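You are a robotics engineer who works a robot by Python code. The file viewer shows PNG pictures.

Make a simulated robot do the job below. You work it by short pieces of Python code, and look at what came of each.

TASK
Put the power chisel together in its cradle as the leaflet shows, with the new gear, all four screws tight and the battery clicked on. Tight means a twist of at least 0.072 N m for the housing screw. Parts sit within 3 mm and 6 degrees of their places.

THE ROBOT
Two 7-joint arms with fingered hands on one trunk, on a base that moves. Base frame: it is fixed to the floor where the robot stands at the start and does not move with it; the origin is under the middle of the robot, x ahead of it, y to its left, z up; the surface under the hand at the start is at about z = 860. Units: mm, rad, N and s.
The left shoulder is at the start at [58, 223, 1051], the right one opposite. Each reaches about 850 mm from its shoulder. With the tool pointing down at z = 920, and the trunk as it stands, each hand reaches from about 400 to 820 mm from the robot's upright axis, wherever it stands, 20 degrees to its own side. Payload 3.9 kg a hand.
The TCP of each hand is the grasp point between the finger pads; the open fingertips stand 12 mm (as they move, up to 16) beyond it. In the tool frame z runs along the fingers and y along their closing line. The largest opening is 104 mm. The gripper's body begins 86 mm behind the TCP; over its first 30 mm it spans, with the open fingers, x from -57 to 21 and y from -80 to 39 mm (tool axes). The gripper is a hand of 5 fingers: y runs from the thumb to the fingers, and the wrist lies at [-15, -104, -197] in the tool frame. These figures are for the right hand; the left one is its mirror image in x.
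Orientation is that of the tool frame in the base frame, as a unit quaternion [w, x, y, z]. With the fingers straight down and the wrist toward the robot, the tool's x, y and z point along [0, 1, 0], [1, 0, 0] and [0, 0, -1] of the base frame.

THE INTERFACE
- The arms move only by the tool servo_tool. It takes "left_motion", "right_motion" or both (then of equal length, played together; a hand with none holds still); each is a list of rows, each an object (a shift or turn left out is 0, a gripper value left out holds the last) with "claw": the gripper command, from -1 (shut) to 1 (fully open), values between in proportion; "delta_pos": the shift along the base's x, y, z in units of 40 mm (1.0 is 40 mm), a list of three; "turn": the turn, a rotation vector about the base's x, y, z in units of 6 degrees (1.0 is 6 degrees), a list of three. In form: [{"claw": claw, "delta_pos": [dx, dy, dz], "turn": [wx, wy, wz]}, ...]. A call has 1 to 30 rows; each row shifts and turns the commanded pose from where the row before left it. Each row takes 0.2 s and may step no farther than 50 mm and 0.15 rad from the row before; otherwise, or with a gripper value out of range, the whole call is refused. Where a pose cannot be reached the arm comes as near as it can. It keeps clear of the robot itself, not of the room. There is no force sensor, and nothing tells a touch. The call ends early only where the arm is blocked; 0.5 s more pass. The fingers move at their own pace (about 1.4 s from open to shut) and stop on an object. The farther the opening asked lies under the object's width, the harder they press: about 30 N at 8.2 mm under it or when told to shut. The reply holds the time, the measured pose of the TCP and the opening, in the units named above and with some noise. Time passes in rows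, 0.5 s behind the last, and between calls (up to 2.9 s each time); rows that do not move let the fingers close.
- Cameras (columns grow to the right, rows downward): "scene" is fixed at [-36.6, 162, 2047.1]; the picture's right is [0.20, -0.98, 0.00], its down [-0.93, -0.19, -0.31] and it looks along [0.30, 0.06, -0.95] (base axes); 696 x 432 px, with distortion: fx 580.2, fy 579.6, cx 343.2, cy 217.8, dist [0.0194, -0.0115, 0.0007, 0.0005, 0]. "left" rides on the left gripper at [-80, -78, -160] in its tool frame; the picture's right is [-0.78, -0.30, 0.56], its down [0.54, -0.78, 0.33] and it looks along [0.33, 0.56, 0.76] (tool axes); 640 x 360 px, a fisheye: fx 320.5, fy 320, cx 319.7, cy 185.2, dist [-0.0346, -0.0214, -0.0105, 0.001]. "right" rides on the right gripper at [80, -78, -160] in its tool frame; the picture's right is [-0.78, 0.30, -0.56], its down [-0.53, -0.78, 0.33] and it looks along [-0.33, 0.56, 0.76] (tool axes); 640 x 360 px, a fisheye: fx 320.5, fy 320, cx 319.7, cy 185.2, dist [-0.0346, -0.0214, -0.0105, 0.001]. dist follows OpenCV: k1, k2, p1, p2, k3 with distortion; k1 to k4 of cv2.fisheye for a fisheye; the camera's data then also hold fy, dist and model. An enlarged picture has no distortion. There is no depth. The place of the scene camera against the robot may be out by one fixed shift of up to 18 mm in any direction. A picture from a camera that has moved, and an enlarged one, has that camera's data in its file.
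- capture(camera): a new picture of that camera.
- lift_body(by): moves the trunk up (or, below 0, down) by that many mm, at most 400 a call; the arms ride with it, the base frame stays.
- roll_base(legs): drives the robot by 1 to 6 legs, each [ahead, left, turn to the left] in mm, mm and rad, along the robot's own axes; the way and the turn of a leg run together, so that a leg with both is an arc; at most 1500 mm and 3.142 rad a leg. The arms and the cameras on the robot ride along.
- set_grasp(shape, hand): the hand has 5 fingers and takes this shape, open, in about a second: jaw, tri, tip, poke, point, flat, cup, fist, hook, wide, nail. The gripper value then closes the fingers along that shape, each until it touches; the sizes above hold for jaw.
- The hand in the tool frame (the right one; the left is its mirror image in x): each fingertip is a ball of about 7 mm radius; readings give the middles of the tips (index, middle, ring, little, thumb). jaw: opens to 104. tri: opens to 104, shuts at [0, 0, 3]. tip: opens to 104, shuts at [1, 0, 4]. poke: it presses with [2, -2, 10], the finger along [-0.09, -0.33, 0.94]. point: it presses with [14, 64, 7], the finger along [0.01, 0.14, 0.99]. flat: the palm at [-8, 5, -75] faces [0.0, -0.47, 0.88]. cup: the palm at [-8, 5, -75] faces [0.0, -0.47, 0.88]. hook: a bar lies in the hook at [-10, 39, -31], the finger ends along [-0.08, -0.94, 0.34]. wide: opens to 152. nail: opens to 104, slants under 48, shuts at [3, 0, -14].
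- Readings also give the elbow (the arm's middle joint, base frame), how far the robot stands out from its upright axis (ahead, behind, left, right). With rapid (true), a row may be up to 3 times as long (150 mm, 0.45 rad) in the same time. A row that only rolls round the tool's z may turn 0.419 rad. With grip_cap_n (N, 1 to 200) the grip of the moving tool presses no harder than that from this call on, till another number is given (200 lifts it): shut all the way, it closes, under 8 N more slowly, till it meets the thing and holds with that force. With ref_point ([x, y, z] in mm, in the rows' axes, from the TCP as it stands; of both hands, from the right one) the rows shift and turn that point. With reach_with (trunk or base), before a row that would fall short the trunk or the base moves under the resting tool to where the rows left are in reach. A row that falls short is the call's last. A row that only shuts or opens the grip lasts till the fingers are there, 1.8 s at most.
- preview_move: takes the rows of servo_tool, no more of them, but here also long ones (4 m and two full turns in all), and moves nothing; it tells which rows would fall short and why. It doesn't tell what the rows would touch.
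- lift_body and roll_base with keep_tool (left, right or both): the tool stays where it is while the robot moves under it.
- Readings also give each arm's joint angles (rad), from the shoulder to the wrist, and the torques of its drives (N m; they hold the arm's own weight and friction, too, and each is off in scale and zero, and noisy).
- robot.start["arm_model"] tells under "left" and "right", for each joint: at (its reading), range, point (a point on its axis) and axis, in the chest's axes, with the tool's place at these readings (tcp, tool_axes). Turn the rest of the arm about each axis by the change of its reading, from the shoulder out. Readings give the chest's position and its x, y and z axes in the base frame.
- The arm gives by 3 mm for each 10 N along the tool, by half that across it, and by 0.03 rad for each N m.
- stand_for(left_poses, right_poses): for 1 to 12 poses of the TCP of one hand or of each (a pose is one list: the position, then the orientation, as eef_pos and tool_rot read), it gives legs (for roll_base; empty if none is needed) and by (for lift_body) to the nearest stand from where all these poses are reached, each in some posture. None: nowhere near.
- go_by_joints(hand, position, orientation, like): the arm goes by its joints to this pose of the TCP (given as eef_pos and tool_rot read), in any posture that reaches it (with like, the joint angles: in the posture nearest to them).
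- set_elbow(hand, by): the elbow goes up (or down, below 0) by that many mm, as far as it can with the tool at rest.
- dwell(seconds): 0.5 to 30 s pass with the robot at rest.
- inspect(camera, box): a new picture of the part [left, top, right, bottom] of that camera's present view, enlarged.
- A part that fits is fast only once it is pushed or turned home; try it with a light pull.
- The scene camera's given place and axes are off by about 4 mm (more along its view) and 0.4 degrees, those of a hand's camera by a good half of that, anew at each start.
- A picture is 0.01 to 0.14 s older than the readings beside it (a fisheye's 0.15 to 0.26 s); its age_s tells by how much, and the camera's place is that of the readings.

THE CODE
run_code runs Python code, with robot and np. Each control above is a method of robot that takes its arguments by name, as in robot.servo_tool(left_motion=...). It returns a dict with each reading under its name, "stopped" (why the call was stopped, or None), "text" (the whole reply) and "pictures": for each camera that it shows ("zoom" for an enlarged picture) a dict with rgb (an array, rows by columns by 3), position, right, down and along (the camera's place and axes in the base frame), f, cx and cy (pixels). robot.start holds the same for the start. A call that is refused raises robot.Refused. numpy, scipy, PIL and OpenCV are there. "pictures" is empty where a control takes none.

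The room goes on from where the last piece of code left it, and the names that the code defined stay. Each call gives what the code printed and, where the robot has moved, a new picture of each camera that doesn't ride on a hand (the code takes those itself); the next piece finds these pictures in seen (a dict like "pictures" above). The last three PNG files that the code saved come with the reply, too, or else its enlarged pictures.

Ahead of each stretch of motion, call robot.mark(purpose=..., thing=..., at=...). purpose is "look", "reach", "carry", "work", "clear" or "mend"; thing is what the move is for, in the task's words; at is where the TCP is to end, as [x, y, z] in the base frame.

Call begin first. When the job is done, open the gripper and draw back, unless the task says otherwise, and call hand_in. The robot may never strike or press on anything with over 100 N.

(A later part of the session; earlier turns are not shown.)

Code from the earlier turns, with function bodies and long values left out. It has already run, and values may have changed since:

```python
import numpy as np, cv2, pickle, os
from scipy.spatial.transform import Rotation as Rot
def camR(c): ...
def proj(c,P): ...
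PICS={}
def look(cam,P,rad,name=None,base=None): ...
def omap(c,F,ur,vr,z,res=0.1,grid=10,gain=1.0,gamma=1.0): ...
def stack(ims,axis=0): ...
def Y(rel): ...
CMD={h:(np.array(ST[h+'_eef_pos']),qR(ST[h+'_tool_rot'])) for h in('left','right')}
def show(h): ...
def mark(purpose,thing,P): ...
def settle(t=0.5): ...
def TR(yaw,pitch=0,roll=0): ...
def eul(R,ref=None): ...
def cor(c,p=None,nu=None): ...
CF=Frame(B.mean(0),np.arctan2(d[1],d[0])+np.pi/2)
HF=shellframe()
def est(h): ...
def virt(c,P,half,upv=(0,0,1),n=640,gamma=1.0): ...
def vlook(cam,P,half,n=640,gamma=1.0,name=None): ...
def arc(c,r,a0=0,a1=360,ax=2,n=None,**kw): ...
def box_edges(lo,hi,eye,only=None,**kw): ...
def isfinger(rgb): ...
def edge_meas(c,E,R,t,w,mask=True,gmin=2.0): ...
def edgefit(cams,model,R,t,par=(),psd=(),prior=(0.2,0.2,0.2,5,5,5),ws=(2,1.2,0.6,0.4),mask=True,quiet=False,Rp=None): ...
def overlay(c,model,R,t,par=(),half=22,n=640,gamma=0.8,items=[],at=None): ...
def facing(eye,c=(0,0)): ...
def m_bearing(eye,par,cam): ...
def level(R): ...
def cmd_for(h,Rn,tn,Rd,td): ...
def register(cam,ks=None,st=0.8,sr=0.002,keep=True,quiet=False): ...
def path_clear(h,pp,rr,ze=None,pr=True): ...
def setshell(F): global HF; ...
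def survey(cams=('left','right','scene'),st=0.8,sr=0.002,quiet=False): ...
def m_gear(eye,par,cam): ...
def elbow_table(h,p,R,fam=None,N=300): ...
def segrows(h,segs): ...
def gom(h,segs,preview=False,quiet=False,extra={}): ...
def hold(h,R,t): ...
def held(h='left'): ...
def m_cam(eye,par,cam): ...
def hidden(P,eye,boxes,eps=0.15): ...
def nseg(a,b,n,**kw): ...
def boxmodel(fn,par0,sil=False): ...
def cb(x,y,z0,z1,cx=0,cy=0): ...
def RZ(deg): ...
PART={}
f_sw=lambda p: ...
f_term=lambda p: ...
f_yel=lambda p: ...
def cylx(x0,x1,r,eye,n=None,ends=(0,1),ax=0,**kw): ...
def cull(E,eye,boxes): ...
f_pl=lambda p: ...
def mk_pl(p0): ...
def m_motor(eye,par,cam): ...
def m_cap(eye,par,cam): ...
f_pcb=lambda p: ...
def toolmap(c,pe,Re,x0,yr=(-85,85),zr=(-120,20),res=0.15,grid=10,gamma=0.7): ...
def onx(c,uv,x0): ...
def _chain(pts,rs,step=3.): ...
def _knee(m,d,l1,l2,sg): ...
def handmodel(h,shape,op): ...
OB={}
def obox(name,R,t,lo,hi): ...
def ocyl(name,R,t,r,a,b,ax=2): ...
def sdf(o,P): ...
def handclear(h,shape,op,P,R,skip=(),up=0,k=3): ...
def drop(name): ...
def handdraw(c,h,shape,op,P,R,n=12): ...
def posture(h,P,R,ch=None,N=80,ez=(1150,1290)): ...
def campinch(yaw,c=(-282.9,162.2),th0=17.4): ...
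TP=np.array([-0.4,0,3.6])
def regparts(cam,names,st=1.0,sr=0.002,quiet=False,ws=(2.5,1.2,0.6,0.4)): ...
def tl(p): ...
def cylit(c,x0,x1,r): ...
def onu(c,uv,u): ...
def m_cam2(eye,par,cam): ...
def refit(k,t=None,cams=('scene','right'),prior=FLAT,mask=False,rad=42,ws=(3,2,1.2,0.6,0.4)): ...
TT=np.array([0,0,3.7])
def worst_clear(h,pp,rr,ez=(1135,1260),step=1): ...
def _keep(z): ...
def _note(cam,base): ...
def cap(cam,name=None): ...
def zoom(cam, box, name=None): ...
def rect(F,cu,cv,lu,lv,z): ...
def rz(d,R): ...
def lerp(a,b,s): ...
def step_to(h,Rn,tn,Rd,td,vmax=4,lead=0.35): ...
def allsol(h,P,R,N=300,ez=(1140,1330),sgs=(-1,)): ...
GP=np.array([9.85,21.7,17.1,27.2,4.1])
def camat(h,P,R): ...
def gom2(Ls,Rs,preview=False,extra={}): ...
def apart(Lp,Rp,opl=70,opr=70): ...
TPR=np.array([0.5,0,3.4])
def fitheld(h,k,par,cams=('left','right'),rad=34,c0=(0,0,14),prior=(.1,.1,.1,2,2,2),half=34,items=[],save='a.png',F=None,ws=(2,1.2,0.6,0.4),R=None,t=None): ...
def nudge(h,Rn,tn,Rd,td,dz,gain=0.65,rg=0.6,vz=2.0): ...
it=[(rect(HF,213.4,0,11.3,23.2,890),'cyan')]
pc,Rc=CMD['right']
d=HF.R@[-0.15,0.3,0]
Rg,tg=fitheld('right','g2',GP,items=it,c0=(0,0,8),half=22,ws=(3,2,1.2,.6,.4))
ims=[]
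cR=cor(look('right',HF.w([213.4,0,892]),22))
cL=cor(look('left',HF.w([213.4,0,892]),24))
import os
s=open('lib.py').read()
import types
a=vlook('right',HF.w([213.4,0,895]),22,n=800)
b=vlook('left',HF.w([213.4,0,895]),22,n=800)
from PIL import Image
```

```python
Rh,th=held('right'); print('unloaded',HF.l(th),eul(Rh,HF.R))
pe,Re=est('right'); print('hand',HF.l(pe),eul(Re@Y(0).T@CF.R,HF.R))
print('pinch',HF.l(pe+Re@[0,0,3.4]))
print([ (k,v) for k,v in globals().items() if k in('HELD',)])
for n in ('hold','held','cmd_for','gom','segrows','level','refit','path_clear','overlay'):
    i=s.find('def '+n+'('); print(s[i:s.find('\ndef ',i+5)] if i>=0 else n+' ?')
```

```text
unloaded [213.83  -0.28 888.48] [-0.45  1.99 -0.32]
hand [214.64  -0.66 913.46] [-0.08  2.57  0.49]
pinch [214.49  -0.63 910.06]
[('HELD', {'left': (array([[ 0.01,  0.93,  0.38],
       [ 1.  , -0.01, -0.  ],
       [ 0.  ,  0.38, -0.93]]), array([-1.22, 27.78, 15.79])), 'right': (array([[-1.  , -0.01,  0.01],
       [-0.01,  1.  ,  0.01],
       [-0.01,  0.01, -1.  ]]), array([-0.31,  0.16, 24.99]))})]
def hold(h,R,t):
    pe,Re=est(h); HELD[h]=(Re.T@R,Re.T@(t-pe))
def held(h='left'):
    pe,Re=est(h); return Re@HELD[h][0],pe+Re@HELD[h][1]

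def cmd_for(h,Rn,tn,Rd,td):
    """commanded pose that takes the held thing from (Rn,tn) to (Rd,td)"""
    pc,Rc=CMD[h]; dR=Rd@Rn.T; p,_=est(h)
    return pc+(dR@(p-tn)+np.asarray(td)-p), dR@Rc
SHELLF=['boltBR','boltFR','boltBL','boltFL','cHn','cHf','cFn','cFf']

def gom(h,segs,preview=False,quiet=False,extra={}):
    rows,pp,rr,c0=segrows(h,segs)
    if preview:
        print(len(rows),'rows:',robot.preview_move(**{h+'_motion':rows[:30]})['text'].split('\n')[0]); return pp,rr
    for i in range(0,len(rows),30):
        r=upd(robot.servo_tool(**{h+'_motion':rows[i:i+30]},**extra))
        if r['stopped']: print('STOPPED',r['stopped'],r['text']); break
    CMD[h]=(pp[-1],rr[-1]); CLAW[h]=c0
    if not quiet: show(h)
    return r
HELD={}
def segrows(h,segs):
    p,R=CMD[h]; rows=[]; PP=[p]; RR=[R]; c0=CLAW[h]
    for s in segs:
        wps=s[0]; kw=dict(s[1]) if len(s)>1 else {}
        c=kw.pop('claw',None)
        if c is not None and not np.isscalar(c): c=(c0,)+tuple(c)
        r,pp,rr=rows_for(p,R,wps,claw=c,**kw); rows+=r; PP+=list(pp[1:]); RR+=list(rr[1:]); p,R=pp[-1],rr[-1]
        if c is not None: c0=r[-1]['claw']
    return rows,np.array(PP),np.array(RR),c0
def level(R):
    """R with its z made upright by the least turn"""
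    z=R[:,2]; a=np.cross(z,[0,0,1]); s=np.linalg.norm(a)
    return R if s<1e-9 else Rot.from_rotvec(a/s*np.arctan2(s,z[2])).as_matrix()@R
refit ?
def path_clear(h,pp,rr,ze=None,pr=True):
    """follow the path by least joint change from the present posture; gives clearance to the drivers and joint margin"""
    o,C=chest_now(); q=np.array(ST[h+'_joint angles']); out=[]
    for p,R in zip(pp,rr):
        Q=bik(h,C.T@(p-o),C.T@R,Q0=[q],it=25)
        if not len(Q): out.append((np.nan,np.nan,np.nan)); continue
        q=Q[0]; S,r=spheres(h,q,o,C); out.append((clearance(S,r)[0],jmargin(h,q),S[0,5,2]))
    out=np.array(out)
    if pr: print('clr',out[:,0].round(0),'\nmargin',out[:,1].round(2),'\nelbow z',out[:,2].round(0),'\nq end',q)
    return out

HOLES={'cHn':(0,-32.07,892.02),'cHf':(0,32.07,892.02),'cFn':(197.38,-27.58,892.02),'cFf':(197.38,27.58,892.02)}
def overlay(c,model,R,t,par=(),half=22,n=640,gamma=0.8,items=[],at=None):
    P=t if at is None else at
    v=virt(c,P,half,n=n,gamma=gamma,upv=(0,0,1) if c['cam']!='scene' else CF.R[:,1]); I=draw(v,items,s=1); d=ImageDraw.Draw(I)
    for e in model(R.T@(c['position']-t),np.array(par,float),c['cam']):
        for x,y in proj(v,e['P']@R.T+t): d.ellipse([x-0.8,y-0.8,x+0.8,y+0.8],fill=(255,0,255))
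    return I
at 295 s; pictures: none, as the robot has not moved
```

```python
Rd=HF.R@Rot.from_euler('ZYX',[0,-2.2,0],degrees=True).as_matrix(); td=HF.w([213.75,-0.1,890.6])
P1,R1=cmd_for('right',Rh,th,Rd,td); print(CF.R.T@(P1-CMD['right'][0]))
mark('mend','second brass guide',P1)
gom('right',[([(P1,R1)],dict(n=3))]); settle(); survey()
Rh,th=held('right')
Rg,tg=fitheld('right','g2',GP,items=it,c0=(0,0,8),half=22,R=HF.R@Rot.from_euler('ZYX',[0,0,0],degrees=True).as_matrix(),t=HF.w([213.3,-0.1,th[2]]))
print('unloaded',HF.l(th),eul(Rh,HF.R))
```

```text
[-1.9   0.05  2.11]
right t 296.0 uvz [146.24   0.93 915.3 ] yaw 0.48 err [ 0.53  1.08 -0.07] [ 0.24 -0.09 -0.12] open 18.2 tip stopped None
   q [ 1.06  0.91 -1.56  2.27  0.41 -1.41  1.46] tau [ 9.62  4.    5.74  2.22 -1.12  0.    0.21] elbow [ 443. -181. 1152.]
   tips [[0.1, 16.1, 3.7], [-8.0, -1.8, -58.7], [-24.9, -4.3, -66.3], [-36.8, -5.7, -71.2], [-0.4, -15.6, 2.8]]
  left true [-73.43 135.65 984.81] yaw -85.18 true-cmd [ 1.57  0.65 -0.19] boltBL 0.06 boltFL 0.04 cHn 0.07 cHf 0.04 cFn 0.02 cFf 0.04
  right true [146.29   0.23 914.36] yaw 0.45 true-cmd [ 0.58  0.37 -1.01] cHf 0.01 cFn 0.03 cFf 0.04
  shell [-66.13  -0.35] 0.050 deg cHn 0.07 cHf 0.03 cFn 0.06
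fit [146.61   0.33 889.59] ypr [-0.03  0.05 -0.76] par [ 9.85 21.7  17.1  27.2   4.1 ] sd [0.19 0.27 0.25] [0.1  0.06 0.06 0.01 0.01 0.01 0.01 0.01] inliers ['138/213', '102/159']
   expected [213.3  -0.1 889.4] [0. 0. 0.] -> found [212.74   0.49 889.59] [-0.08  0.05 -0.76]
unloaded [213.52   0.94 889.4 ] [-0.01 -2.41  0.09]
at 296 s; pictures: scene, a.png
```

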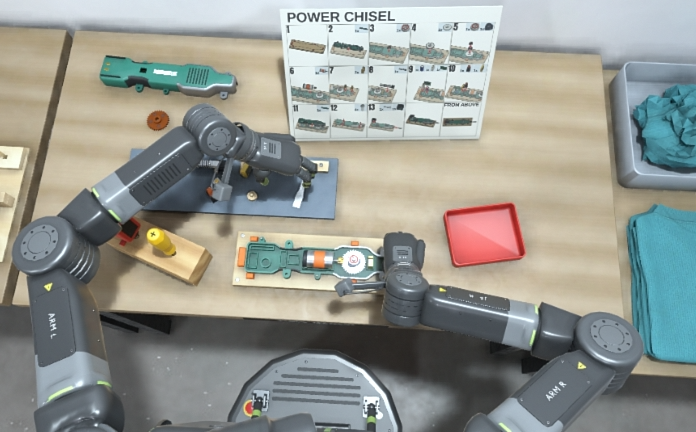

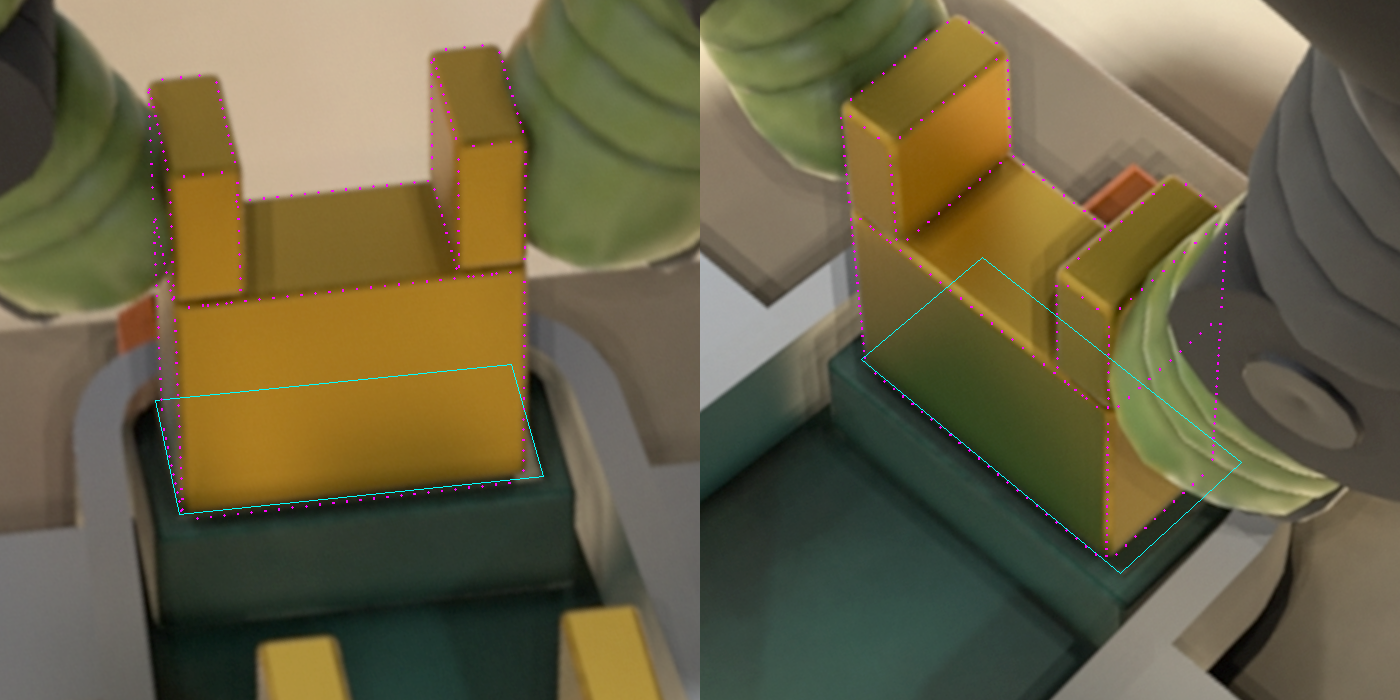

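```python
pc,Rc=CMD['right']; P1=pc+CF.R@[0.25,-0.65,0.7]
gom('right',[([(P1,Rc)],dict(n=1))]); settle(); survey()
Rh,th=held('right')
Rg,tg=fitheld('right','g2',GP,items=it,c0=(0,0,8),half=22,R=HF.R,t=HF.w([213.1,0.1,th[2]]))
print('unloaded',HF.l(th),eul(Rh,HF.R))
```

```text
right t 297.0 uvz [146.32  -0.59 915.6 ] yaw 0.48 err [ 0.36  0.2  -0.47] [ 0.24 -0.09 -0.12] open 17.2 tip stopped None
   q [ 1.06  0.91 -1.55  2.27  0.41 -1.41  1.46] tau [ 9.8   3.64  5.6   3.12 -0.9  -0.04  0.06] elbow [ 449. -180. 1148.]
   tips [[0.1, 16.1, 3.7], [-8.0, -1.8, -58.7], [-24.9, -4.3, -66.3], [-36.8, -5.7, -71.2], [-0.8, -17.0, 2.6]]
  left true [-73.21 135.67 984.73] yaw -85.19 true-cmd [ 1.79  0.67 -0.27] boltBL 0.07 boltFL 0.06 cHn 0.06 cHf 0.04 cFn 0.02 cFf 0.04
  right true [145.74   0.38 915.28] yaw 0.48 true-cmd [-0.22  1.18 -0.79] cHf 0.00 cFn 0.02 cFf 0.02
  shell [-66.13  -0.35] 0.052 deg cHn 0.07 cHf 0.02 cFn 0.06
fit [147.34   0.05 890.27] ypr [ 2.56 -2.   -0.56] par [ 9.85 21.7  17.1  27.2   4.1 ] sd [0.18 0.34 0.24] [0.12 0.06 0.07 0.01 0.01 0.01 0.01 0.01] inliers ['131/207', '108/168']
   expected [213.1    0.1  890.32] [0. 0. 0.] -> found [213.47   0.21 890.27] [ 2.51 -2.   -0.56]
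unloaded [212.95   1.12 890.32] [ 0.02 -2.37  0.17]
at 298 s; pictures: scene, a.png
```

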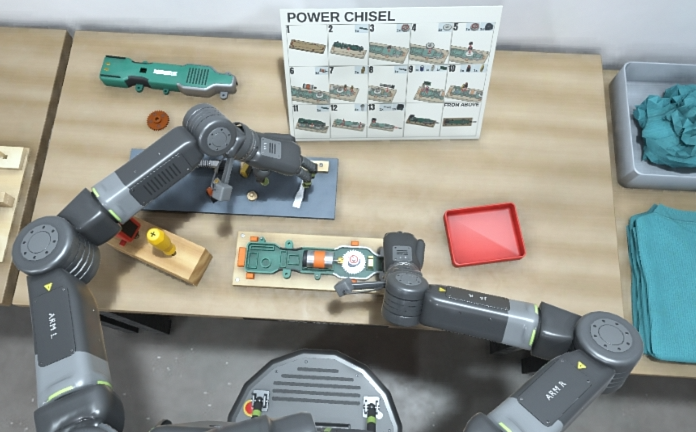

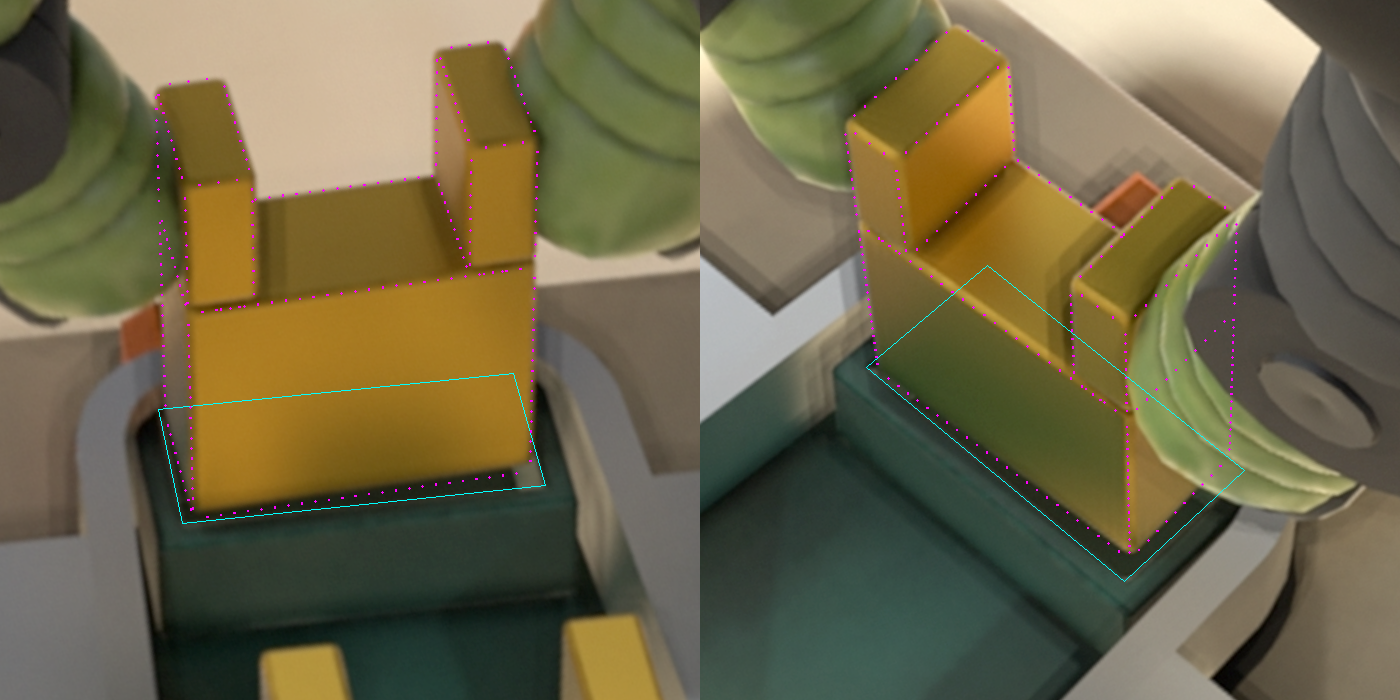

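```python
hold('right',Rg,tg)
pc,Rc=CMD['right']; P1=pc+[0,0,-4.5]; mark('carry','second brass guide',P1-[0,0,5])
gom('right',[([(P1,Rc)],dict(n=3,ease=False))]); settle(); survey()
Rh,th=held('right')
Rg,tg=fitheld('right','g2',GP,items=it,c0=(0,0,8),half=22,ws=(3,2,1.2,0.6,0.4))
print('unloaded',HF.l(th),eul(Rh,HF.R))
```

```text
right t 298.7 uvz [145.26   1.17 912.2 ] yaw 0.48 err [-0.7   1.97  0.63] [ 0.24 -0.09 -0.12] open 17.3 tip stopped None
   q [ 1.05  0.91 -1.56  2.27  0.4  -1.41  1.46] tau [ 9.27  2.95  5.65  2.68 -0.93  0.    0.12] elbow [ 445. -181. 1146.]
   tips [[0.1, 16.1, 3.7], [-8.0, -1.8, -58.7], [-24.9, -4.3, -66.3], [-36.8, -5.7, -71.2], [-0.4, -17.1, 3.4]]
  left true [-73.22 135.68 984.71] yaw -85.20 true-cmd [ 1.78  0.68 -0.29] boltBL 0.06 boltFL 0.05 cHn 0.05 cHf 0.04 cFn 0.02 cFf 0.04
  right true [146.06  -0.49 910.92] yaw 0.46 true-cmd [ 0.1   0.31 -0.65] cHf 0.00 cFn 0.02 cFf 0.02
  shell [-66.13  -0.35] 0.052 deg cHn 0.06 cHf 0.02 cFn 0.06
fit [148.28  -0.5  886.08] ypr [ 0.88 -5.66  0.19] par [ 9.85 21.7  17.1  27.2   4.1 ] sd [0.2  0.24 0.26] [0.08 0.07 0.08 0.01 0.01 0.01 0.01 0.01] inliers ['115/196', '104/185']
   expected [213.82  -0.66 885.91] [ 2.49 -2.04 -0.56] -> found [214.42  -0.34 886.08] [ 0.83 -5.66  0.19]
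unloaded [213.82  -0.66 885.91] [ 2.49 -2.04 -0.56]
at 299 s; pictures: scene, a.png
```

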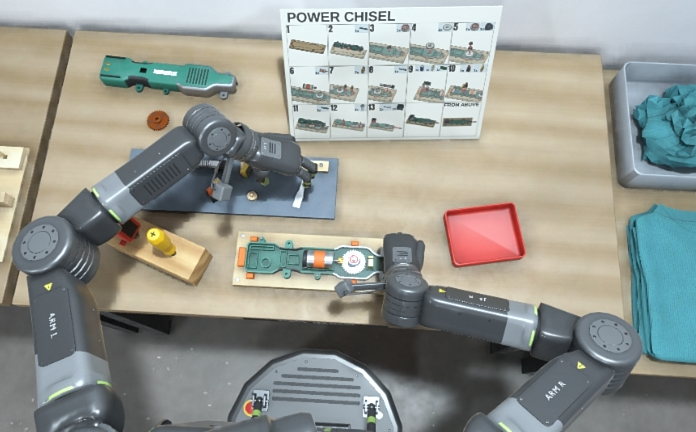

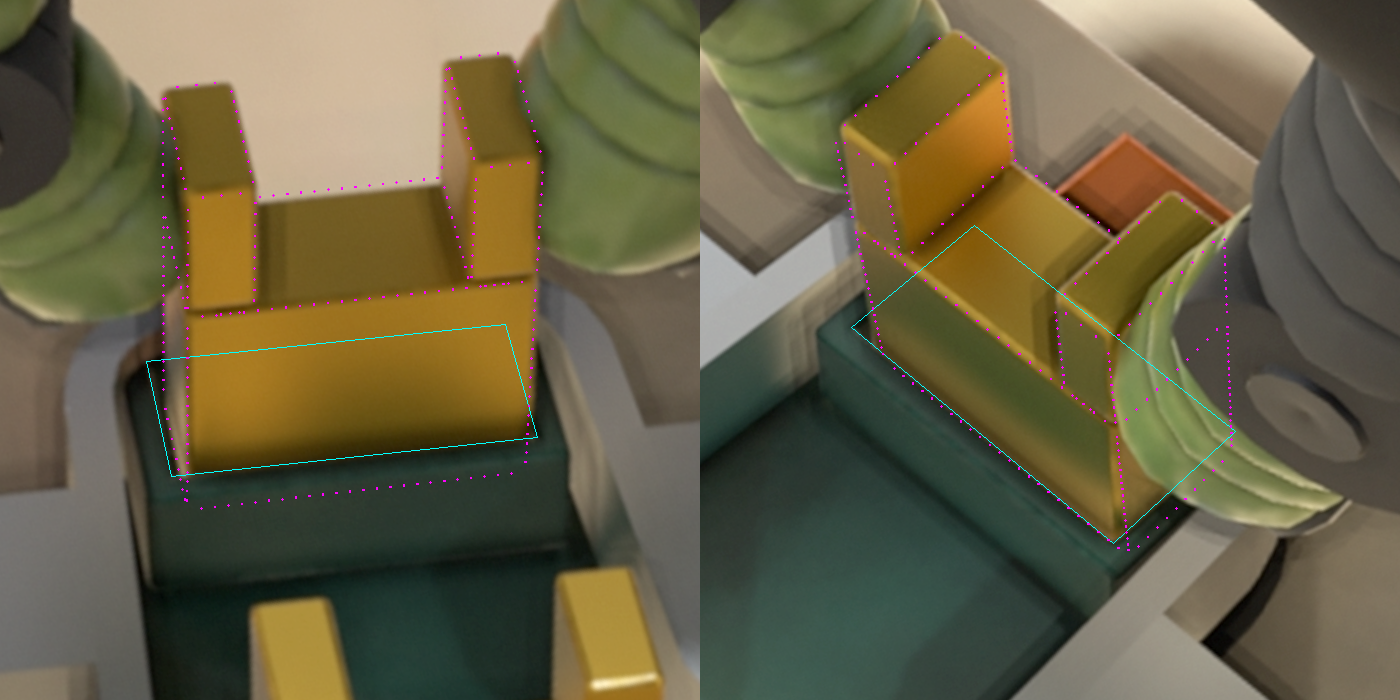

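```python
Rd=HF.R@Rot.from_euler('ZYX',[1.0,0.6,0],degrees=True).as_matrix(); td=HF.w([213.8,-0.2,881.2])
P1,R1=cmd_for('right',Rh,th,Rd,td); pc,Rc=CMD['right']; print(CF.R.T@(P1-pc))
gom('right',[([(np.r_[P1[:2],pc[2]-1.5],R1)],dict(n=1)),([(P1,R1)],dict(n=2,ease=False))]); settle(); survey()
Rh,th=held('right')
Rg,tg=fitheld('right','g2',GP,items=it,c0=(0,0,14),half=22,ws=(3,2,1.2,0.6,0.4))
print('unloaded',HF.l(th),eul(Rh,HF.R))
```

```text
[ 1.15  0.28 -4.66]
right t 300.2 uvz [145.55  -0.38 907.2 ] yaw -0.93 err [-1.56  0.14  0.29] [-0.12  0.1   0.01] open 17.3 tip stopped None
   q [ 1.02  0.93 -1.55  2.27  0.38 -1.35  1.5 ] tau [ 9.34  3.49  5.21  2.54 -0.84  0.16  0.18] elbow [ 453. -190. 1145.]
   tips [[0.1, 16.1, 3.7], [-8.0, -1.8, -58.7], [-24.9, -4.3, -66.3], [-36.8, -5.7, -71.2], [-0.4, -17.1, 3.4]]
  left true [-73.28 135.68 984.67] yaw -85.18 true-cmd [ 1.72  0.68 -0.33] boltBL 0.05 boltFL 0.04 cHn 0.05 cHf 0.03 cFn 0.02 cFf 0.04
  right true [146.95  -0.92 906.76] yaw -0.92 true-cmd [-0.16 -0.4  -0.15] cHf 0.01 cFn 0.04 cFf 0.04
  shell [-66.12  -0.34] -0.031 deg cHn 0.05 cHf 0.03 cFn 0.05 cFf 0.02
fit [144.95  -1.76 881.72] ypr [-1.35  5.24 -2.11] par [ 9.85 21.7  17.1  27.2   4.1 ] sd [0.25 0.24 0.29] [0.07 0.09 0.09 0.01 0.01 0.01 0.01 0.01] inliers ['71/210', '88/163']
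   expected [213.43  -0.67 881.69] [ 1.25  0.83 -0.13] -> found [211.07  -1.3  881.72] [-1.31  5.24 -2.11]
unloaded [213.43  -0.67 881.69] [ 1.25  0.83 -0.13]
at 301 s; pictures: scene, a.png
```

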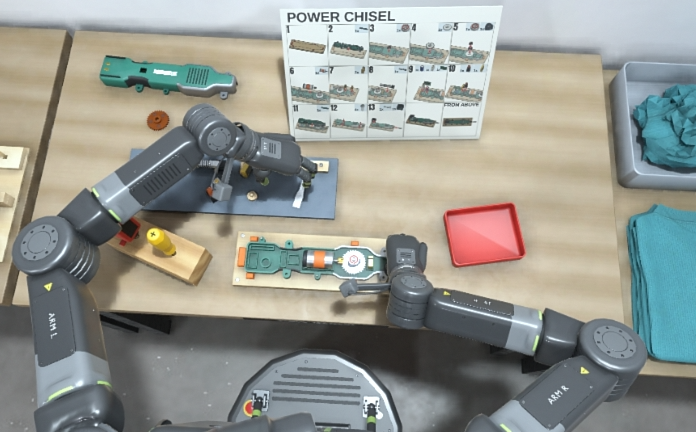

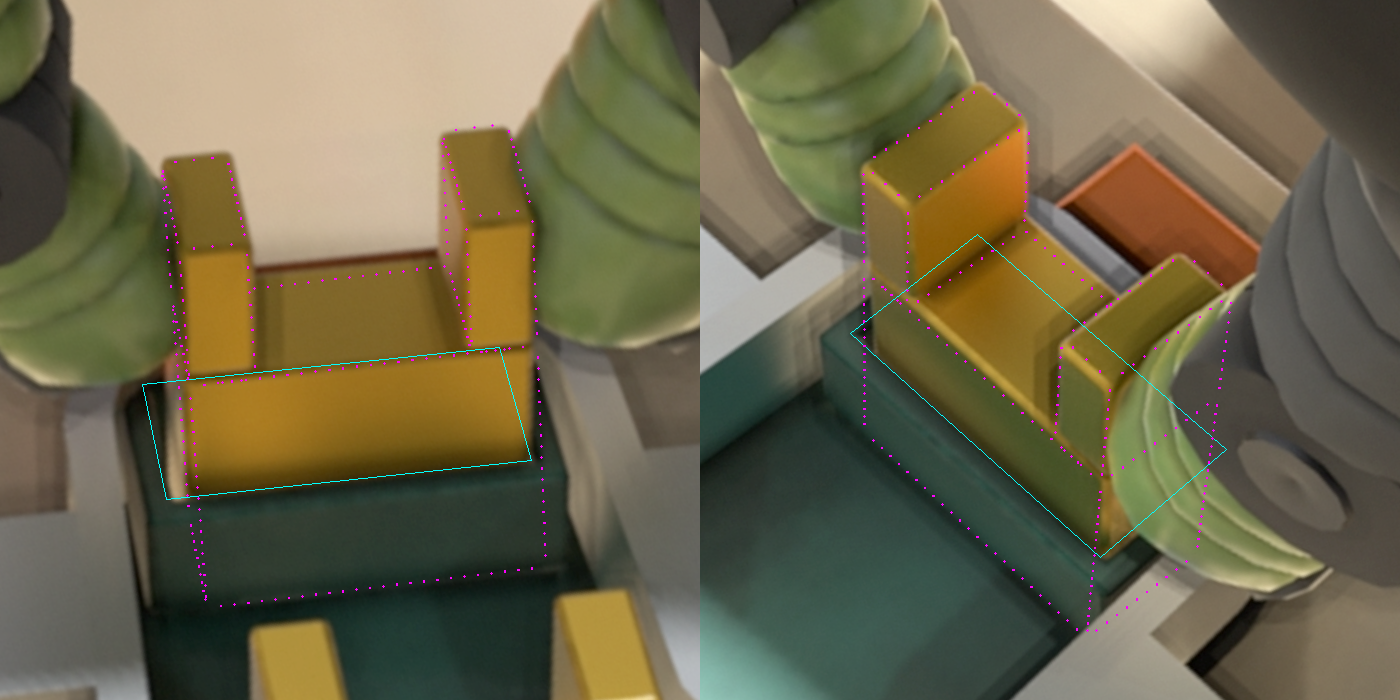

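```python
print([k for k in PICS if 'rgb' in PICS[k]])
R,t,p=PART['plunger'] if 'plunger' in PART else (None,None,None); print(list(PART), p)
print(os.listdir('.'))
```

```text
['L0a', 'L0b', 'L0c', 'L0d', 'L0e', 'S0e', 'L0f', 'L0g', 'Sa', 'Sb', 'Sc', 'Sd', 'R0a', 'R0b', 'L0h', 'R0c', 'Scr', 'Sls', 'Smat', 'Sus', 'Sg2', 'S0', 'Sleaf', 'R1', 'S1ls', 'R1a', 'R1b', 'R1c', 'S1a', 'S1b', 'R2a', 'S2', 'R2n', 'R2f', 'R3a', 'S3', 'R4a', 'R4', 'S4', 'R4b', 'R4c', 'R5', 'R5n', 'R5f', 'S5', 'S6', 'R6', 'R6a', 'Sm1', 'Sdrv', 'Sm2', 'Sm3', 'Sus1', 'Sus2', 'Sbat', 'Sg1', 'S_boltBL', 'S_boltFL', 'S_boltBR', 'S_boltFR', 'R7', 'L7', 'S_brgA', 'S_brgB', 'S_gear', 'R7_brgA', 'R7_brgB', 'R7_gear', 'R7_boltFL', 'L7_brgA', 'L7_brgB', 'L7_gear', 'L7_boltFL', 'L7_boltBL', 'R7s', 'R7t', 'R7u', 'L7d', 'R7c', 'S7a', 'S8', 'R8', 'S9', 'R10a', 'S10c', 'S10a', 'S10b', 'R10b', 'R10g', 'R10cam', 'R10bb', 'R10g1', 'L12', 'R12', 'L13', 'L14', 'L15', 'R15', 'L16b', 'R16', 'L16', 'L20us', 'L20bat', 'L20us1', 'L20us2', 'L30g1', 'R30g1', 'S30g1', 'L31bit', 'L31scr', 'L31rear']
['switch', 'term', 'yellow', 'plunger', 'motor', 'cap', 'pcb', 'brgA', 'cam', 'g1', 'g2'] [11.65 11.92 73.6  16.64 13.83 92.54]
['now.json', '.link', 'leaflet.png', '.new', 'a.png', '.mark', 'c.png', '.shown', 'lib.py', 'printed.txt', 'pics', 'b.png']
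at 301 s; pictures: none, as the robot has not moved
```

```python
R,t,p=PART['plunger']; C=t+R@[46,0,0]
vs=[]
for n in ['R10a','R10b','L30g1','L31rear','S10a','S10b','S10c','L12','L13','L14','L15','L16','L16b','L20bat']:
    c=cor(PICS[n]); uv=proj(c,C); H,Wd=c['rgb'].shape[:2]
    if 0<uv[0]<Wd and 0<uv[1]<H: print(n,uv.round(0),c['f'],np.linalg.norm(c['position']-C).round(0)); vs.append(Image.fromarray(virt(c,C,55,n=700,upv=(0,0,1) if c['cam']!='scene' else CF.R[:,1])['rgb']))
stack(vs[:2],1).save('a.png')
if len(vs)>2: stack(vs[2:4],1).save('b.png')
Image.open('leaflet.png').save('c.png'); print(Image.open('leaflet.png').size)
```

```text
Traceback (most recent call last):
  File "code183", line 6, in <module>
    stack(vs[:2],1).save('a.png')
    ~~~~~^^^^^^^^^^
ValueError: max() iterable argument is empty
at 301 s; pictures: none, as the robot has not moved
```

```python
for n in PICS:
    if 'rgb' not in PICS[n]: continue
    c=cor(PICS[n]); q=(C-c['position'])@camR(c)
    if q[2]<=0: continue
    uv=proj(c,C); H,Wd=c['rgb'].shape[:2]
    if 0<uv[0]<Wd and 0<uv[1]<H: print(n,uv.round(0),round(c['f']),np.linalg.norm(c['position']-C).round(0),'px/mm %.1f'%(c['f']/np.linalg.norm(c['position']-C)))
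Image.open('leaflet.png').save('c.png'); print(Image.open('leaflet.png').size)
Image.fromarray(cap('left')['rgb']).save('a.png')
```

```text
L0a [238. 201.] 1451 499.0 px/mm 2.9
L0c [20. 29.] 328 499.0 px/mm 0.7
L0d [165.  55.] 752 499.0 px/mm 1.5
S0e [568.  40.] 1680 1301.0 px/mm 1.3
L0f [251. 114.] 496 499.0 px/mm 1.0
L0g [268. 183.] 380 499.0 px/mm 0.8
Sa [445. 127.] 3071 1301.0 px/mm 2.4
L0h [153. 159.] 258 499.0 px/mm 0.5
Smat [247. 162.] 1882 1301.0 px/mm 1.4
S0 [207. 164.] 580 1301.0 px/mm 0.4
Sm1 [591. 140.] 3876 1301.0 px/mm 3.0
Sm2 [145. 127.] 3871 1301.0 px/mm 3.0
R7 [141.   9.] 320 442.0 px/mm 0.7
L7 [506. 126.] 320 756.0 px/mm 0.4
R7t [198. 180.] 1262 442.0 px/mm 2.9
R7u [564. 567.] 405 442.0 px/mm 0.9
R10cam [441. 462.] 2388 599.0 px/mm 4.0
R12 [325. 110.] 2388 600.0 px/mm 4.0
R15 [458.  15.] 2388 600.0 px/mm 4.0
R16 [221. 174.] 2388 600.0 px/mm 4.0
L20us [375. 623.] 573 233.0 px/mm 2.5
(696, 434)
at 301 s; pictures: c.png, a.png
```

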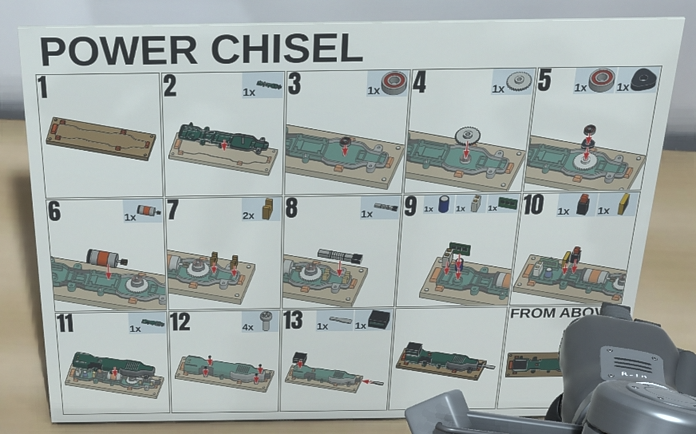

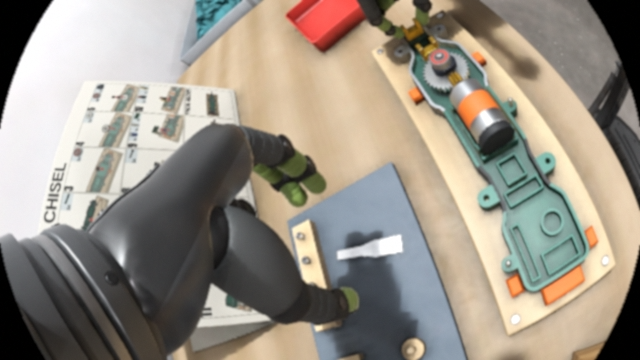

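```python
vs=[Image.fromarray(virt(cor(PICS[n]),C,58,n=700,upv=(0,0,1) if PICS[n]['cam']!='scene' else CF.R[:,1])['rgb']) for n in ('R16','Sm1')]
stack(vs,1).save('a.png')
a=np.array([-84,273,862.]); e1=np.array([414,34,0.]); e2=np.array([-10,150,261.])
def leafpt(x,y): return CF.w(a+e1*x+e2*y)
# rectified leaflet from a camera
def leafview(cam,x,y,half=55,n=700):
    P=leafpt(x,y); c=cor(look(cam,P,half*1.3)); E1=CF.R@e1/np.linalg.norm(e1); E2=CF.R@e2/np.linalg.norm(e2)
    g=np.linspace(-half,half,n); G=P+g[None,:,None]*E1-g[:,None,None]*E2; uv=proj(c,G).astype(np.float32)
    return Image.fromarray(cv2.remap(c['rgb'],uv[...,0],uv[...,1],cv2.INTER_CUBIC))
stack([leafview('left',0.5,0.42),leafview('right',0.9,0.15)],1).save('b.png')
stack([leafview('scene',0.5,0.42),leafview('scene',0.9,0.15)],1).save('c.png')
```

```text
at 301 s; pictures: a.png, b.png, c.png
```

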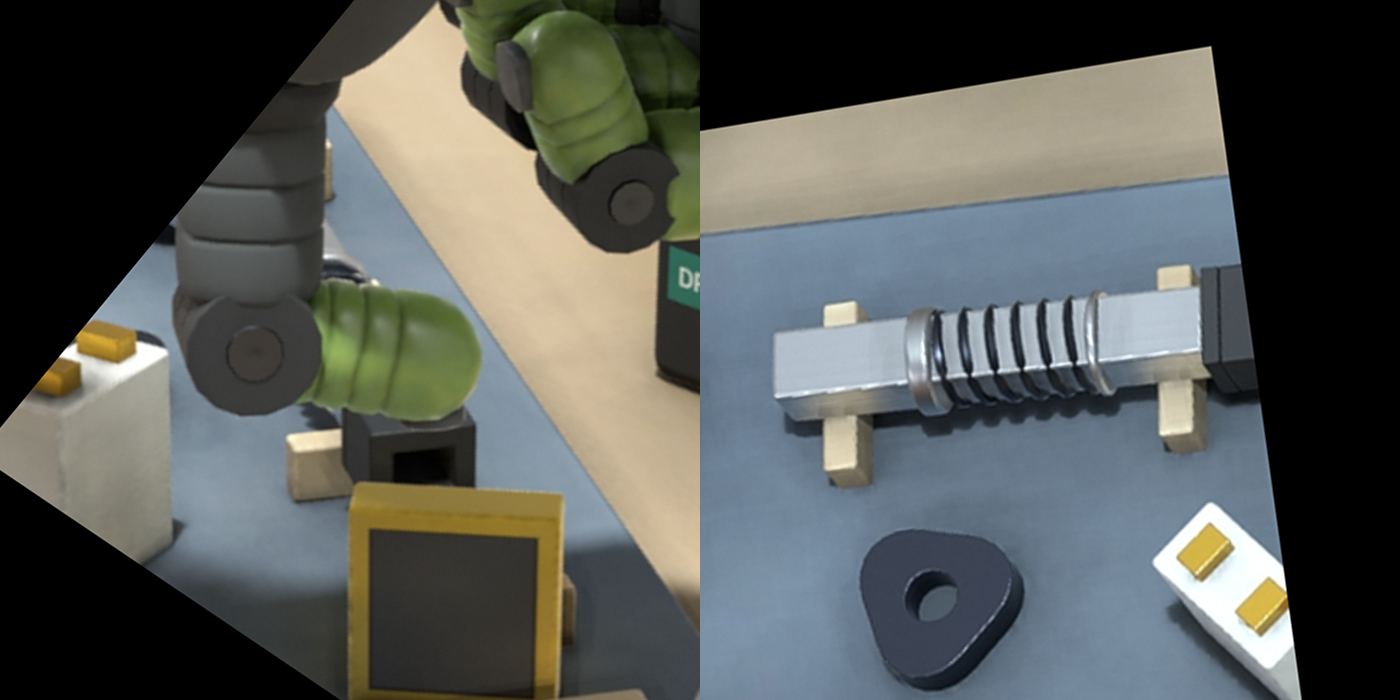

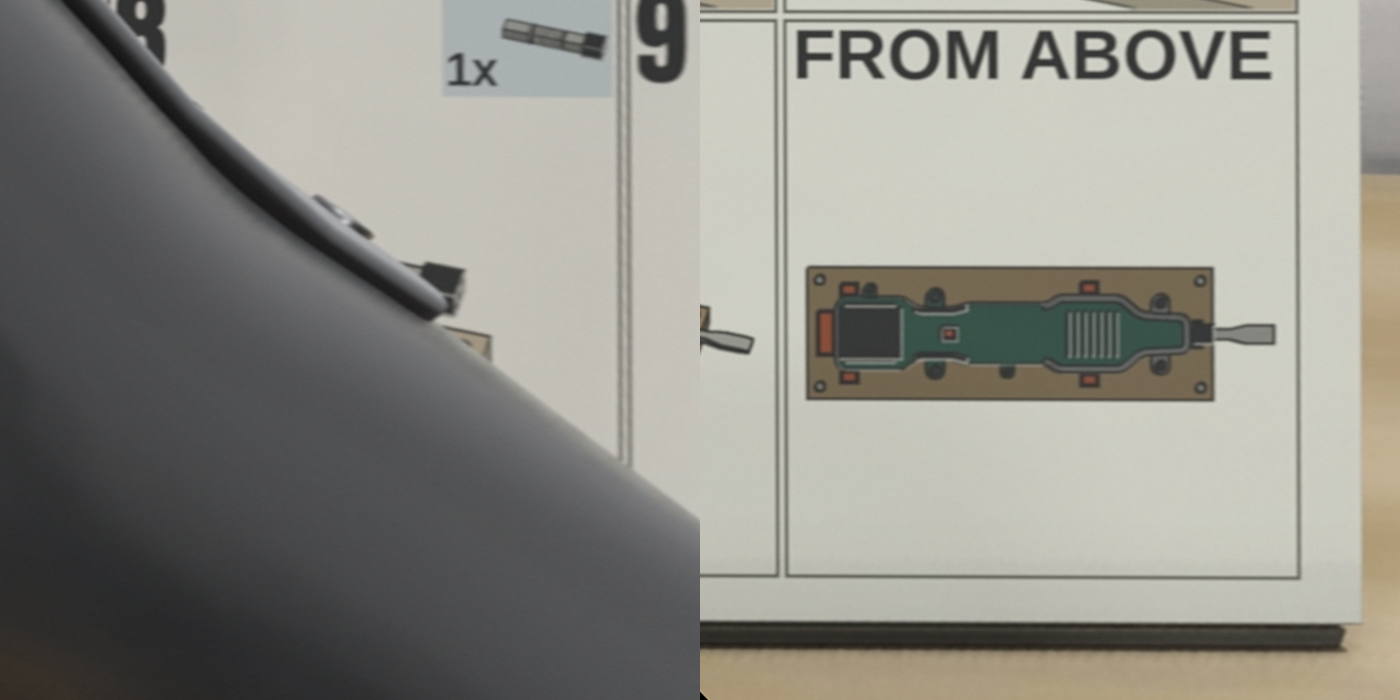

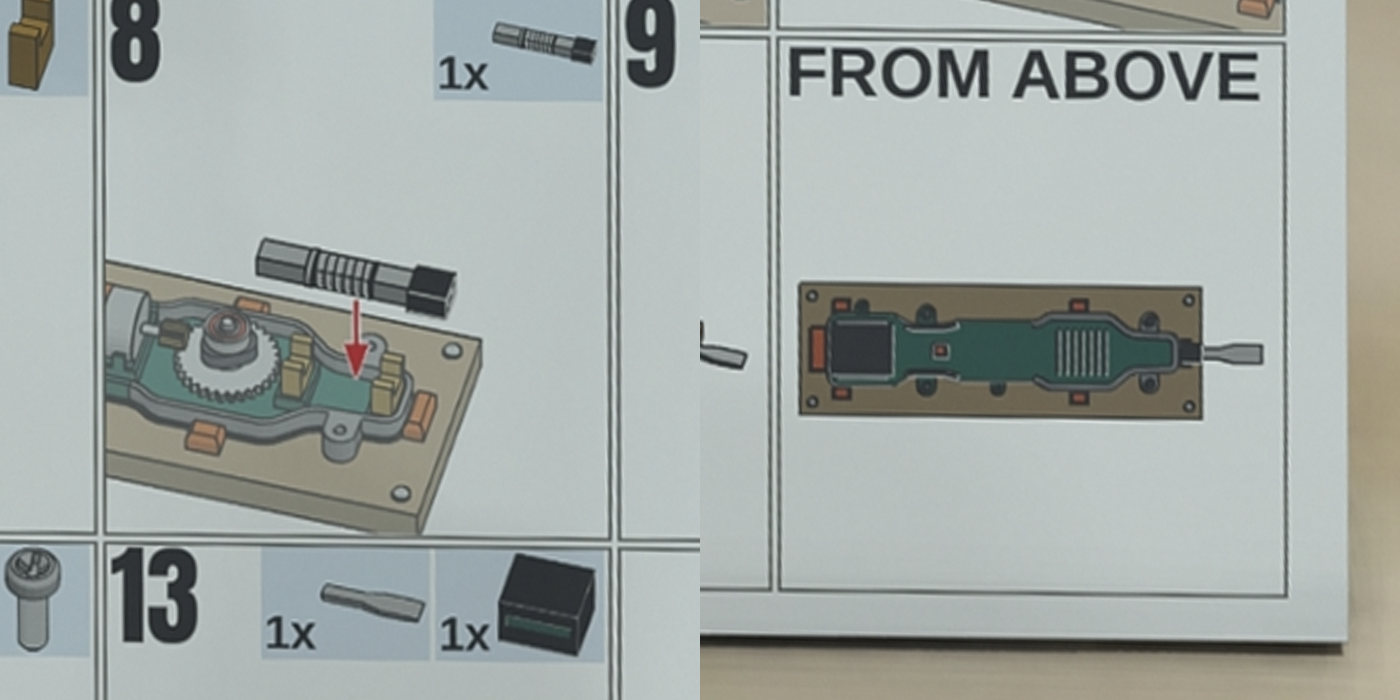

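```python
PART['g2']=(HF.R.copy(),HF.w([213.5,-0.2,881.3]),GP); 
print([k for k in OB])
print('TP',TP,'TPR',TPR,'TT',TT)
Rp,tp,pp_=PART['plunger']
def vis(cpos,pts,hands):
    out=[]
    for P in pts:
        d=P-cpos; L=np.linalg.norm(d); d/=L; m=1e9
        for h,sh,op,Ph,Rh in hands:
            S,idx=handmodel(h,sh,op); Cc=Ph+S[:,:3]@Rh.T; t=np.clip((Cc-cpos)@d,30,L); m=min(m,(np.linalg.norm(Cc-(cpos+t[:,None]*d),axis=1)-S[:,3]).min())
        out.append(m)
    return np.round(out)
for pitch in (0,10,20):
    R=TR(0.4,pitch); P=tp+Rp@[45,0,1]-R@TP; print('pitch',pitch,handclear('left','tip',36,P,R,skip=('plunger',),up=40)); allsol('left',P,R,ez=(1120,1330))
    Pp=HF.w([150.9+45,0,905.5])-R@TP; print('  place',handclear('left','tip',26,Pp,R,up=20)); allsol('left',Pp,R,ez=(1120,1330))
```

```text
['switch.b', 'switch.k', 'term.b', 'term.c', 'yellow', 'plunger.b', 'plunger.c', 'plunger.s', 'cap', 'pcb', 'blk1', 'blk2', 'chock1', 'chock2', 'strip1', 'strip2', 'peg', 'slot1', 'slot2', 'screwblk', 'motor.b', 'motor.p', 'stack.g', 'stack.c', 'stack.b', 'g1']
TP [-0.4  0.   3.6] TPR [0.5 0.  3.4] TT [0.  0.  3.7]
pitch 0 [(12.6, 'blk2', 'index'), (18.7, 'term.b', 'thumb'), (23.4, 'term.c', 'thumb')]
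  elbow [-447. -150. 1129.] clr -28 margin 1.03 [ 1.03  0.73 -1.26  1.44  0.72 -0.98  0.84]
  elbow [-452. -136. 1171.] clr -12 margin 1.00 [ 1.23  0.76 -1.57  1.44  0.8  -0.87  0.98]
  elbow [-447. -120. 1213.] clr 0 margin 0.68 [ 1.43  0.73 -1.88  1.44  0.87 -0.75  1.13]
  elbow [-430. -104. 1255.] clr 14 margin 0.37 [ 1.61  0.66 -2.2   1.44  0.92 -0.61  1.31]
  elbow [-391.  -84. 1303.] clr 30 margin 0.01 [ 1.79  0.5  -2.56  1.44  0.92 -0.43  1.58]
  place [(15.3, 'g1', 'thumb'), (27.8, 'stack.b', 'ring'), (32.0, 'stack.g', 'thumb')]
  elbow [-185.  -73. 1133.] clr 72 margin 0.29 [ 1.19 -0.12 -1.69  1.59  0.55 -1.62  1.75]
  elbow [-176.  -60. 1177.] clr 102 margin 0.26 [ 1.34 -0.14 -1.83  1.59  0.7  -1.53  1.88]
  elbow [-146.  -58. 1253.] clr 179 margin 0.16 [ 1.59 -0.24 -2.07  1.59  0.94 -1.32  2.08]
pitch 10 [(10.8, 'blk2', 'index'), (21.7, 'term.b', 'thumb'), (26.1, 'term.c', 'thumb')]
  elbow [-420. -133. 1121.] clr -20 margin 0.86 [ 1.03  0.63 -1.12  1.28  0.86 -1.15  0.62]
  elbow [-431. -120. 1166.] clr 0 margin 1.00 [ 1.22  0.67 -1.47  1.28  1.02 -1.01  0.74]
  elbow [-426. -103. 1219.] clr 21 margin 0.68 [ 1.46  0.65 -1.89  1.28  1.22 -0.82  0.85]
  elbow [-402.  -86. 1270.] clr 42 margin 0.28 [ 1.67  0.56 -2.28  1.28  1.42 -0.62  0.93]
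  place [(15.2, 'g1', 'thumb'), (27.8, 'stack.b', 'ring'), (32.1, 'stack.g', 'index')]
  elbow [-188.  -76. 1124.] clr 66 margin 0.30 [ 1.15 -0.11 -1.57  1.51  0.68 -1.61  1.6 ]
  elbow [-185.  -61. 1167.] clr 90 margin 0.28 [ 1.3  -0.12 -1.72  1.51  0.84 -1.5   1.72]
  elbow [-175.  -54. 1208.] clr 126 margin 0.25 [ 1.44 -0.15 -1.86  1.51  0.97 -1.38  1.81]
  elbow [-159.  -54. 1250.] clr 169 margin 0.20 [ 1.58 -0.2  -2.01  1.51  1.11 -1.24  1.89]
  elbow [-135.  -64. 1294.] clr 220 margin 0.12 [ 1.73 -0.28 -2.17  1.51  1.26 -1.07  1.97]
pitch 20 [(9.7, 'blk2', 'index'), (23.9, 'term.b', 'thumb'), (28.7, 'term.c', 'thumb')]
  elbow [-389. -110. 1126.] clr -13 margin 0.72 [ 1.08  0.52 -1.07  1.06  0.96 -1.29  0.46]
  elbow [-400. -100. 1166.] clr 10 margin 0.86 [ 1.24  0.56 -1.43  1.06  1.19 -1.14  0.54]
  elbow [-398.  -87. 1211.] clr 34 margin 0.75 [ 1.43  0.55 -1.82  1.06  1.45 -0.98  0.59]
  elbow [-374.  -72. 1263.] clr 61 margin 0.28 [ 1.64  0.46 -2.29  1.06  1.82 -0.76  0.57]
  place [(15.2, 'g1', 'thumb'), (28.0, 'stack.b', 'ring'), (31.5, 'stack.g', 'index')]
  elbow [-186.  -70. 1140.] clr 74 margin 0.29 [ 1.2  -0.11 -1.55  1.39  0.9  -1.54  1.51]
  elbow [-182.  -57. 1185.] clr 104 margin 0.28 [ 1.36 -0.12 -1.73  1.39  1.08 -1.4   1.61]
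  elbow [-164.  -53. 1248.] clr 165 margin 0.22 [ 1.57 -0.19 -1.98  1.39  1.33 -1.18  1.69]
  elbow [-140.  -62. 1292.] clr 216 margin 0.13 [ 1.73 -0.27 -2.16  1.39  1.52 -1.    1.72]
at 301 s; pictures: none, as the robot has not moved
```

```python
for pitch,roll in ((5,-15),(5,15),(5,25),(5,-25),(10,-20),(10,20)):
    R=TR(0.4,pitch,roll); P=tp+Rp@[45,0,1]-R@TP; print('pitch',pitch,'roll',roll,'wrist',CF.l(P+R@[15,-104,-197]).round(0),handclear('left','tip',36,P,R,skip=('plunger',),up=40)); allsol('left',P,R,ez=(1130,1260))
    Pp=HF.w([150.9+45,0,905.5])-R@TP; print('  place',handclear('left','tip',26,Pp,R,up=20)); allsol('left',Pp,R,ez=(1130,1220))
```

```text
pitch 5 roll -15 wrist [-328.  114. 1085.] [(11.7, 'blk2', 'index'), (23.0, 'term.b', 'thumb'), (27.8, 'term.c', 'thumb')]
  elbow [-459. -154. 1144.] clr -28 margin 1.18 [ 1.08  0.78 -1.31  1.32  1.14 -0.8   0.68]
  elbow [-461. -140. 1186.] clr -16 margin 0.91 [ 1.28  0.79 -1.65  1.32  1.26 -0.65  0.77]
  elbow [-452. -123. 1229.] clr -3 margin 0.54 [ 1.5   0.75 -2.02  1.32  1.41 -0.48  0.84]
  place [(14.3, 'g1', 'thumb'), (14.5, 'stack.b', 'little'), (23.3, 'stack.c', 'ring')]
  elbow [-238.  -68. 1133.] clr 39 margin 0.45 [ 1.2   0.05 -1.68  1.72  0.57 -1.38  1.89]
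  elbow [-229.  -54. 1177.] clr 75 margin 0.42 [ 1.35  0.02 -1.84  1.72  0.67 -1.28  2.03]
pitch 5 roll 15 wrist [-224.  115. 1093.] [(11.6, 'blk2', 'index'), (16.1, 'term.b', 'thumb'), (19.8, 'term.c', 'thumb')]
  elbow [-411. -120. 1133.] clr -11 margin 0.78 [ 1.1   0.6  -1.32  1.37  0.63 -1.22  0.78]
  elbow [-415. -106. 1175.] clr 8 margin 0.89 [ 1.28  0.62 -1.62  1.37  0.76 -1.12  0.91]
  elbow [-408.  -92. 1217.] clr 28 margin 0.65 [ 1.46  0.59 -1.92  1.37  0.88 -1.    1.04]
  place [(15.4, 'g1', 'thumb'), (32.4, 'stack.g', 'index'), (39.7, 'stack.b', 'ring')]
  elbow [-135.  -87. 1132.] clr 114 margin 0.13 [ 1.17 -0.27 -1.63  1.34  0.62 -1.78  1.49]
  elbow [-129.  -75. 1174.] clr 137 margin 0.11 [ 1.32 -0.29 -1.79  1.34  0.83 -1.68  1.61]
  elbow [-115.  -71. 1220.] clr 175 margin 0.06 [ 1.48 -0.34 -1.95  1.34  1.04 -1.54  1.71]
pitch 5 roll 25 wrist [-191.  115. 1084.] [(11.6, 'blk2', 'index'), (13.3, 'term.b', 'thumb'), (16.2, 'term.c', 'thumb')]
  elbow [-391. -108. 1131.] clr -3 margin 0.67 [ 1.12  0.53 -1.38  1.34  0.51 -1.34  0.77]
  elbow [-392.  -92. 1176.] clr 16 margin 0.77 [ 1.3   0.54 -1.69  1.34  0.67 -1.24  0.92]
  elbow [-383.  -79. 1217.] clr 39 margin 0.60 [ 1.47  0.5  -1.96  1.34  0.81 -1.13  1.04]
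  place [(15.5, 'g1', 'thumb'), (32.3, 'stack.g', 'index'), (41.7, 'stack.c', 'thumb')]
  elbow [-100. -103. 1131.] clr 149 margin 0.01 [ 1.14 -0.39 -1.64  1.17  0.58 -1.87  1.35]
pitch 5 roll -25 wrist [-360.  113. 1071.] [(11.8, 'blk2', 'index'), (23.0, 'term.b', 'thumb'), (24.3, 'blk1', 'ring')]
  elbow [-464. -166. 1134.] clr -33 margin 1.20 [ 1.01  0.8  -1.23  1.27  1.36 -0.71  0.53]
  elbow [-469. -149. 1181.] clr -24 margin 0.92 [ 1.25  0.82 -1.65  1.27  1.57 -0.53  0.56]
  elbow [-460. -130. 1224.] clr -13 margin 0.52 [ 1.48  0.78 -2.04  1.27  1.84 -0.35  0.51]
  place [(4.6, 'stack.b', 'little'), (13.1, 'g1', 'thumb'), (15.0, 'stack.c', 'little')]
  elbow [-268.  -70. 1130.] clr 29 margin 0.54 [ 1.19  0.14 -1.72  1.79  0.49 -1.22  2.03]
pitch 10 roll -20 wrist [-345.  130. 1085.] [(10.9, 'blk2', 'index'), (23.2, 'term.b', 'thumb'), (26.3, 'blk1', 'ring')]
  elbow [-450. -150. 1135.] clr -27 margin 1.14 [ 1.04  0.74 -1.2   1.22  1.29 -0.87  0.54]
  elbow [-456. -137. 1177.] clr -12 margin 0.99 [ 1.25  0.77 -1.57  1.22  1.48 -0.71  0.58]
  elbow [-449. -121. 1218.] clr 0 margin 0.62 [ 1.45  0.74 -1.94  1.22  1.71 -0.55  0.58]
  place [(9.0, 'stack.b', 'little'), (13.9, 'g1', 'thumb'), (18.7, 'stack.c', 'ring')]
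  elbow [-254.  -67. 1136.] clr 35 margin 0.50 [ 1.2   0.1  -1.67  1.72  0.65 -1.27  1.91]
  elbow [-246.  -53. 1179.] clr 71 margin 0.47 [ 1.35  0.07 -1.83  1.72  0.74 -1.16  2.04]
pitch 10 roll 20 wrist [-207.  133. 1096.] [(10.8, 'blk2', 'index'), (16.9, 'term.b', 'thumb'), (20.3, 'term.c', 'thumb')]
  elbow [-389. -107. 1132.] clr -6 margin 0.69 [ 1.12  0.52 -1.31  1.27  0.64 -1.32  0.67]
  elbow [-393.  -93. 1175.] clr 16 margin 0.80 [ 1.29  0.54 -1.62  1.27  0.81 -1.21  0.8 ]
  elbow [-386.  -81. 1216.] clr 39 margin 0.66 [ 1.46  0.51 -1.91  1.27  0.96 -1.09  0.91]
  elbow [-367.  -69. 1257.] clr 64 margin 0.36 [ 1.61  0.44 -2.21  1.27  1.13 -0.94  1.01]
  place [(15.4, 'g1', 'thumb'), (32.0, 'stack.g', 'index'), (41.6, 'stack.c', 'thumb')]
  elbow [-117.  -93. 1134.] clr 133 margin 0.07 [ 1.16 -0.33 -1.6   1.21  0.67 -1.81  1.36]
  elbow [-111.  -80. 1182.] clr 156 margin 0.05 [ 1.34 -0.35 -1.8   1.21  0.94 -1.68  1.49]
at 301 s; pictures: none, as the robot has not moved
```

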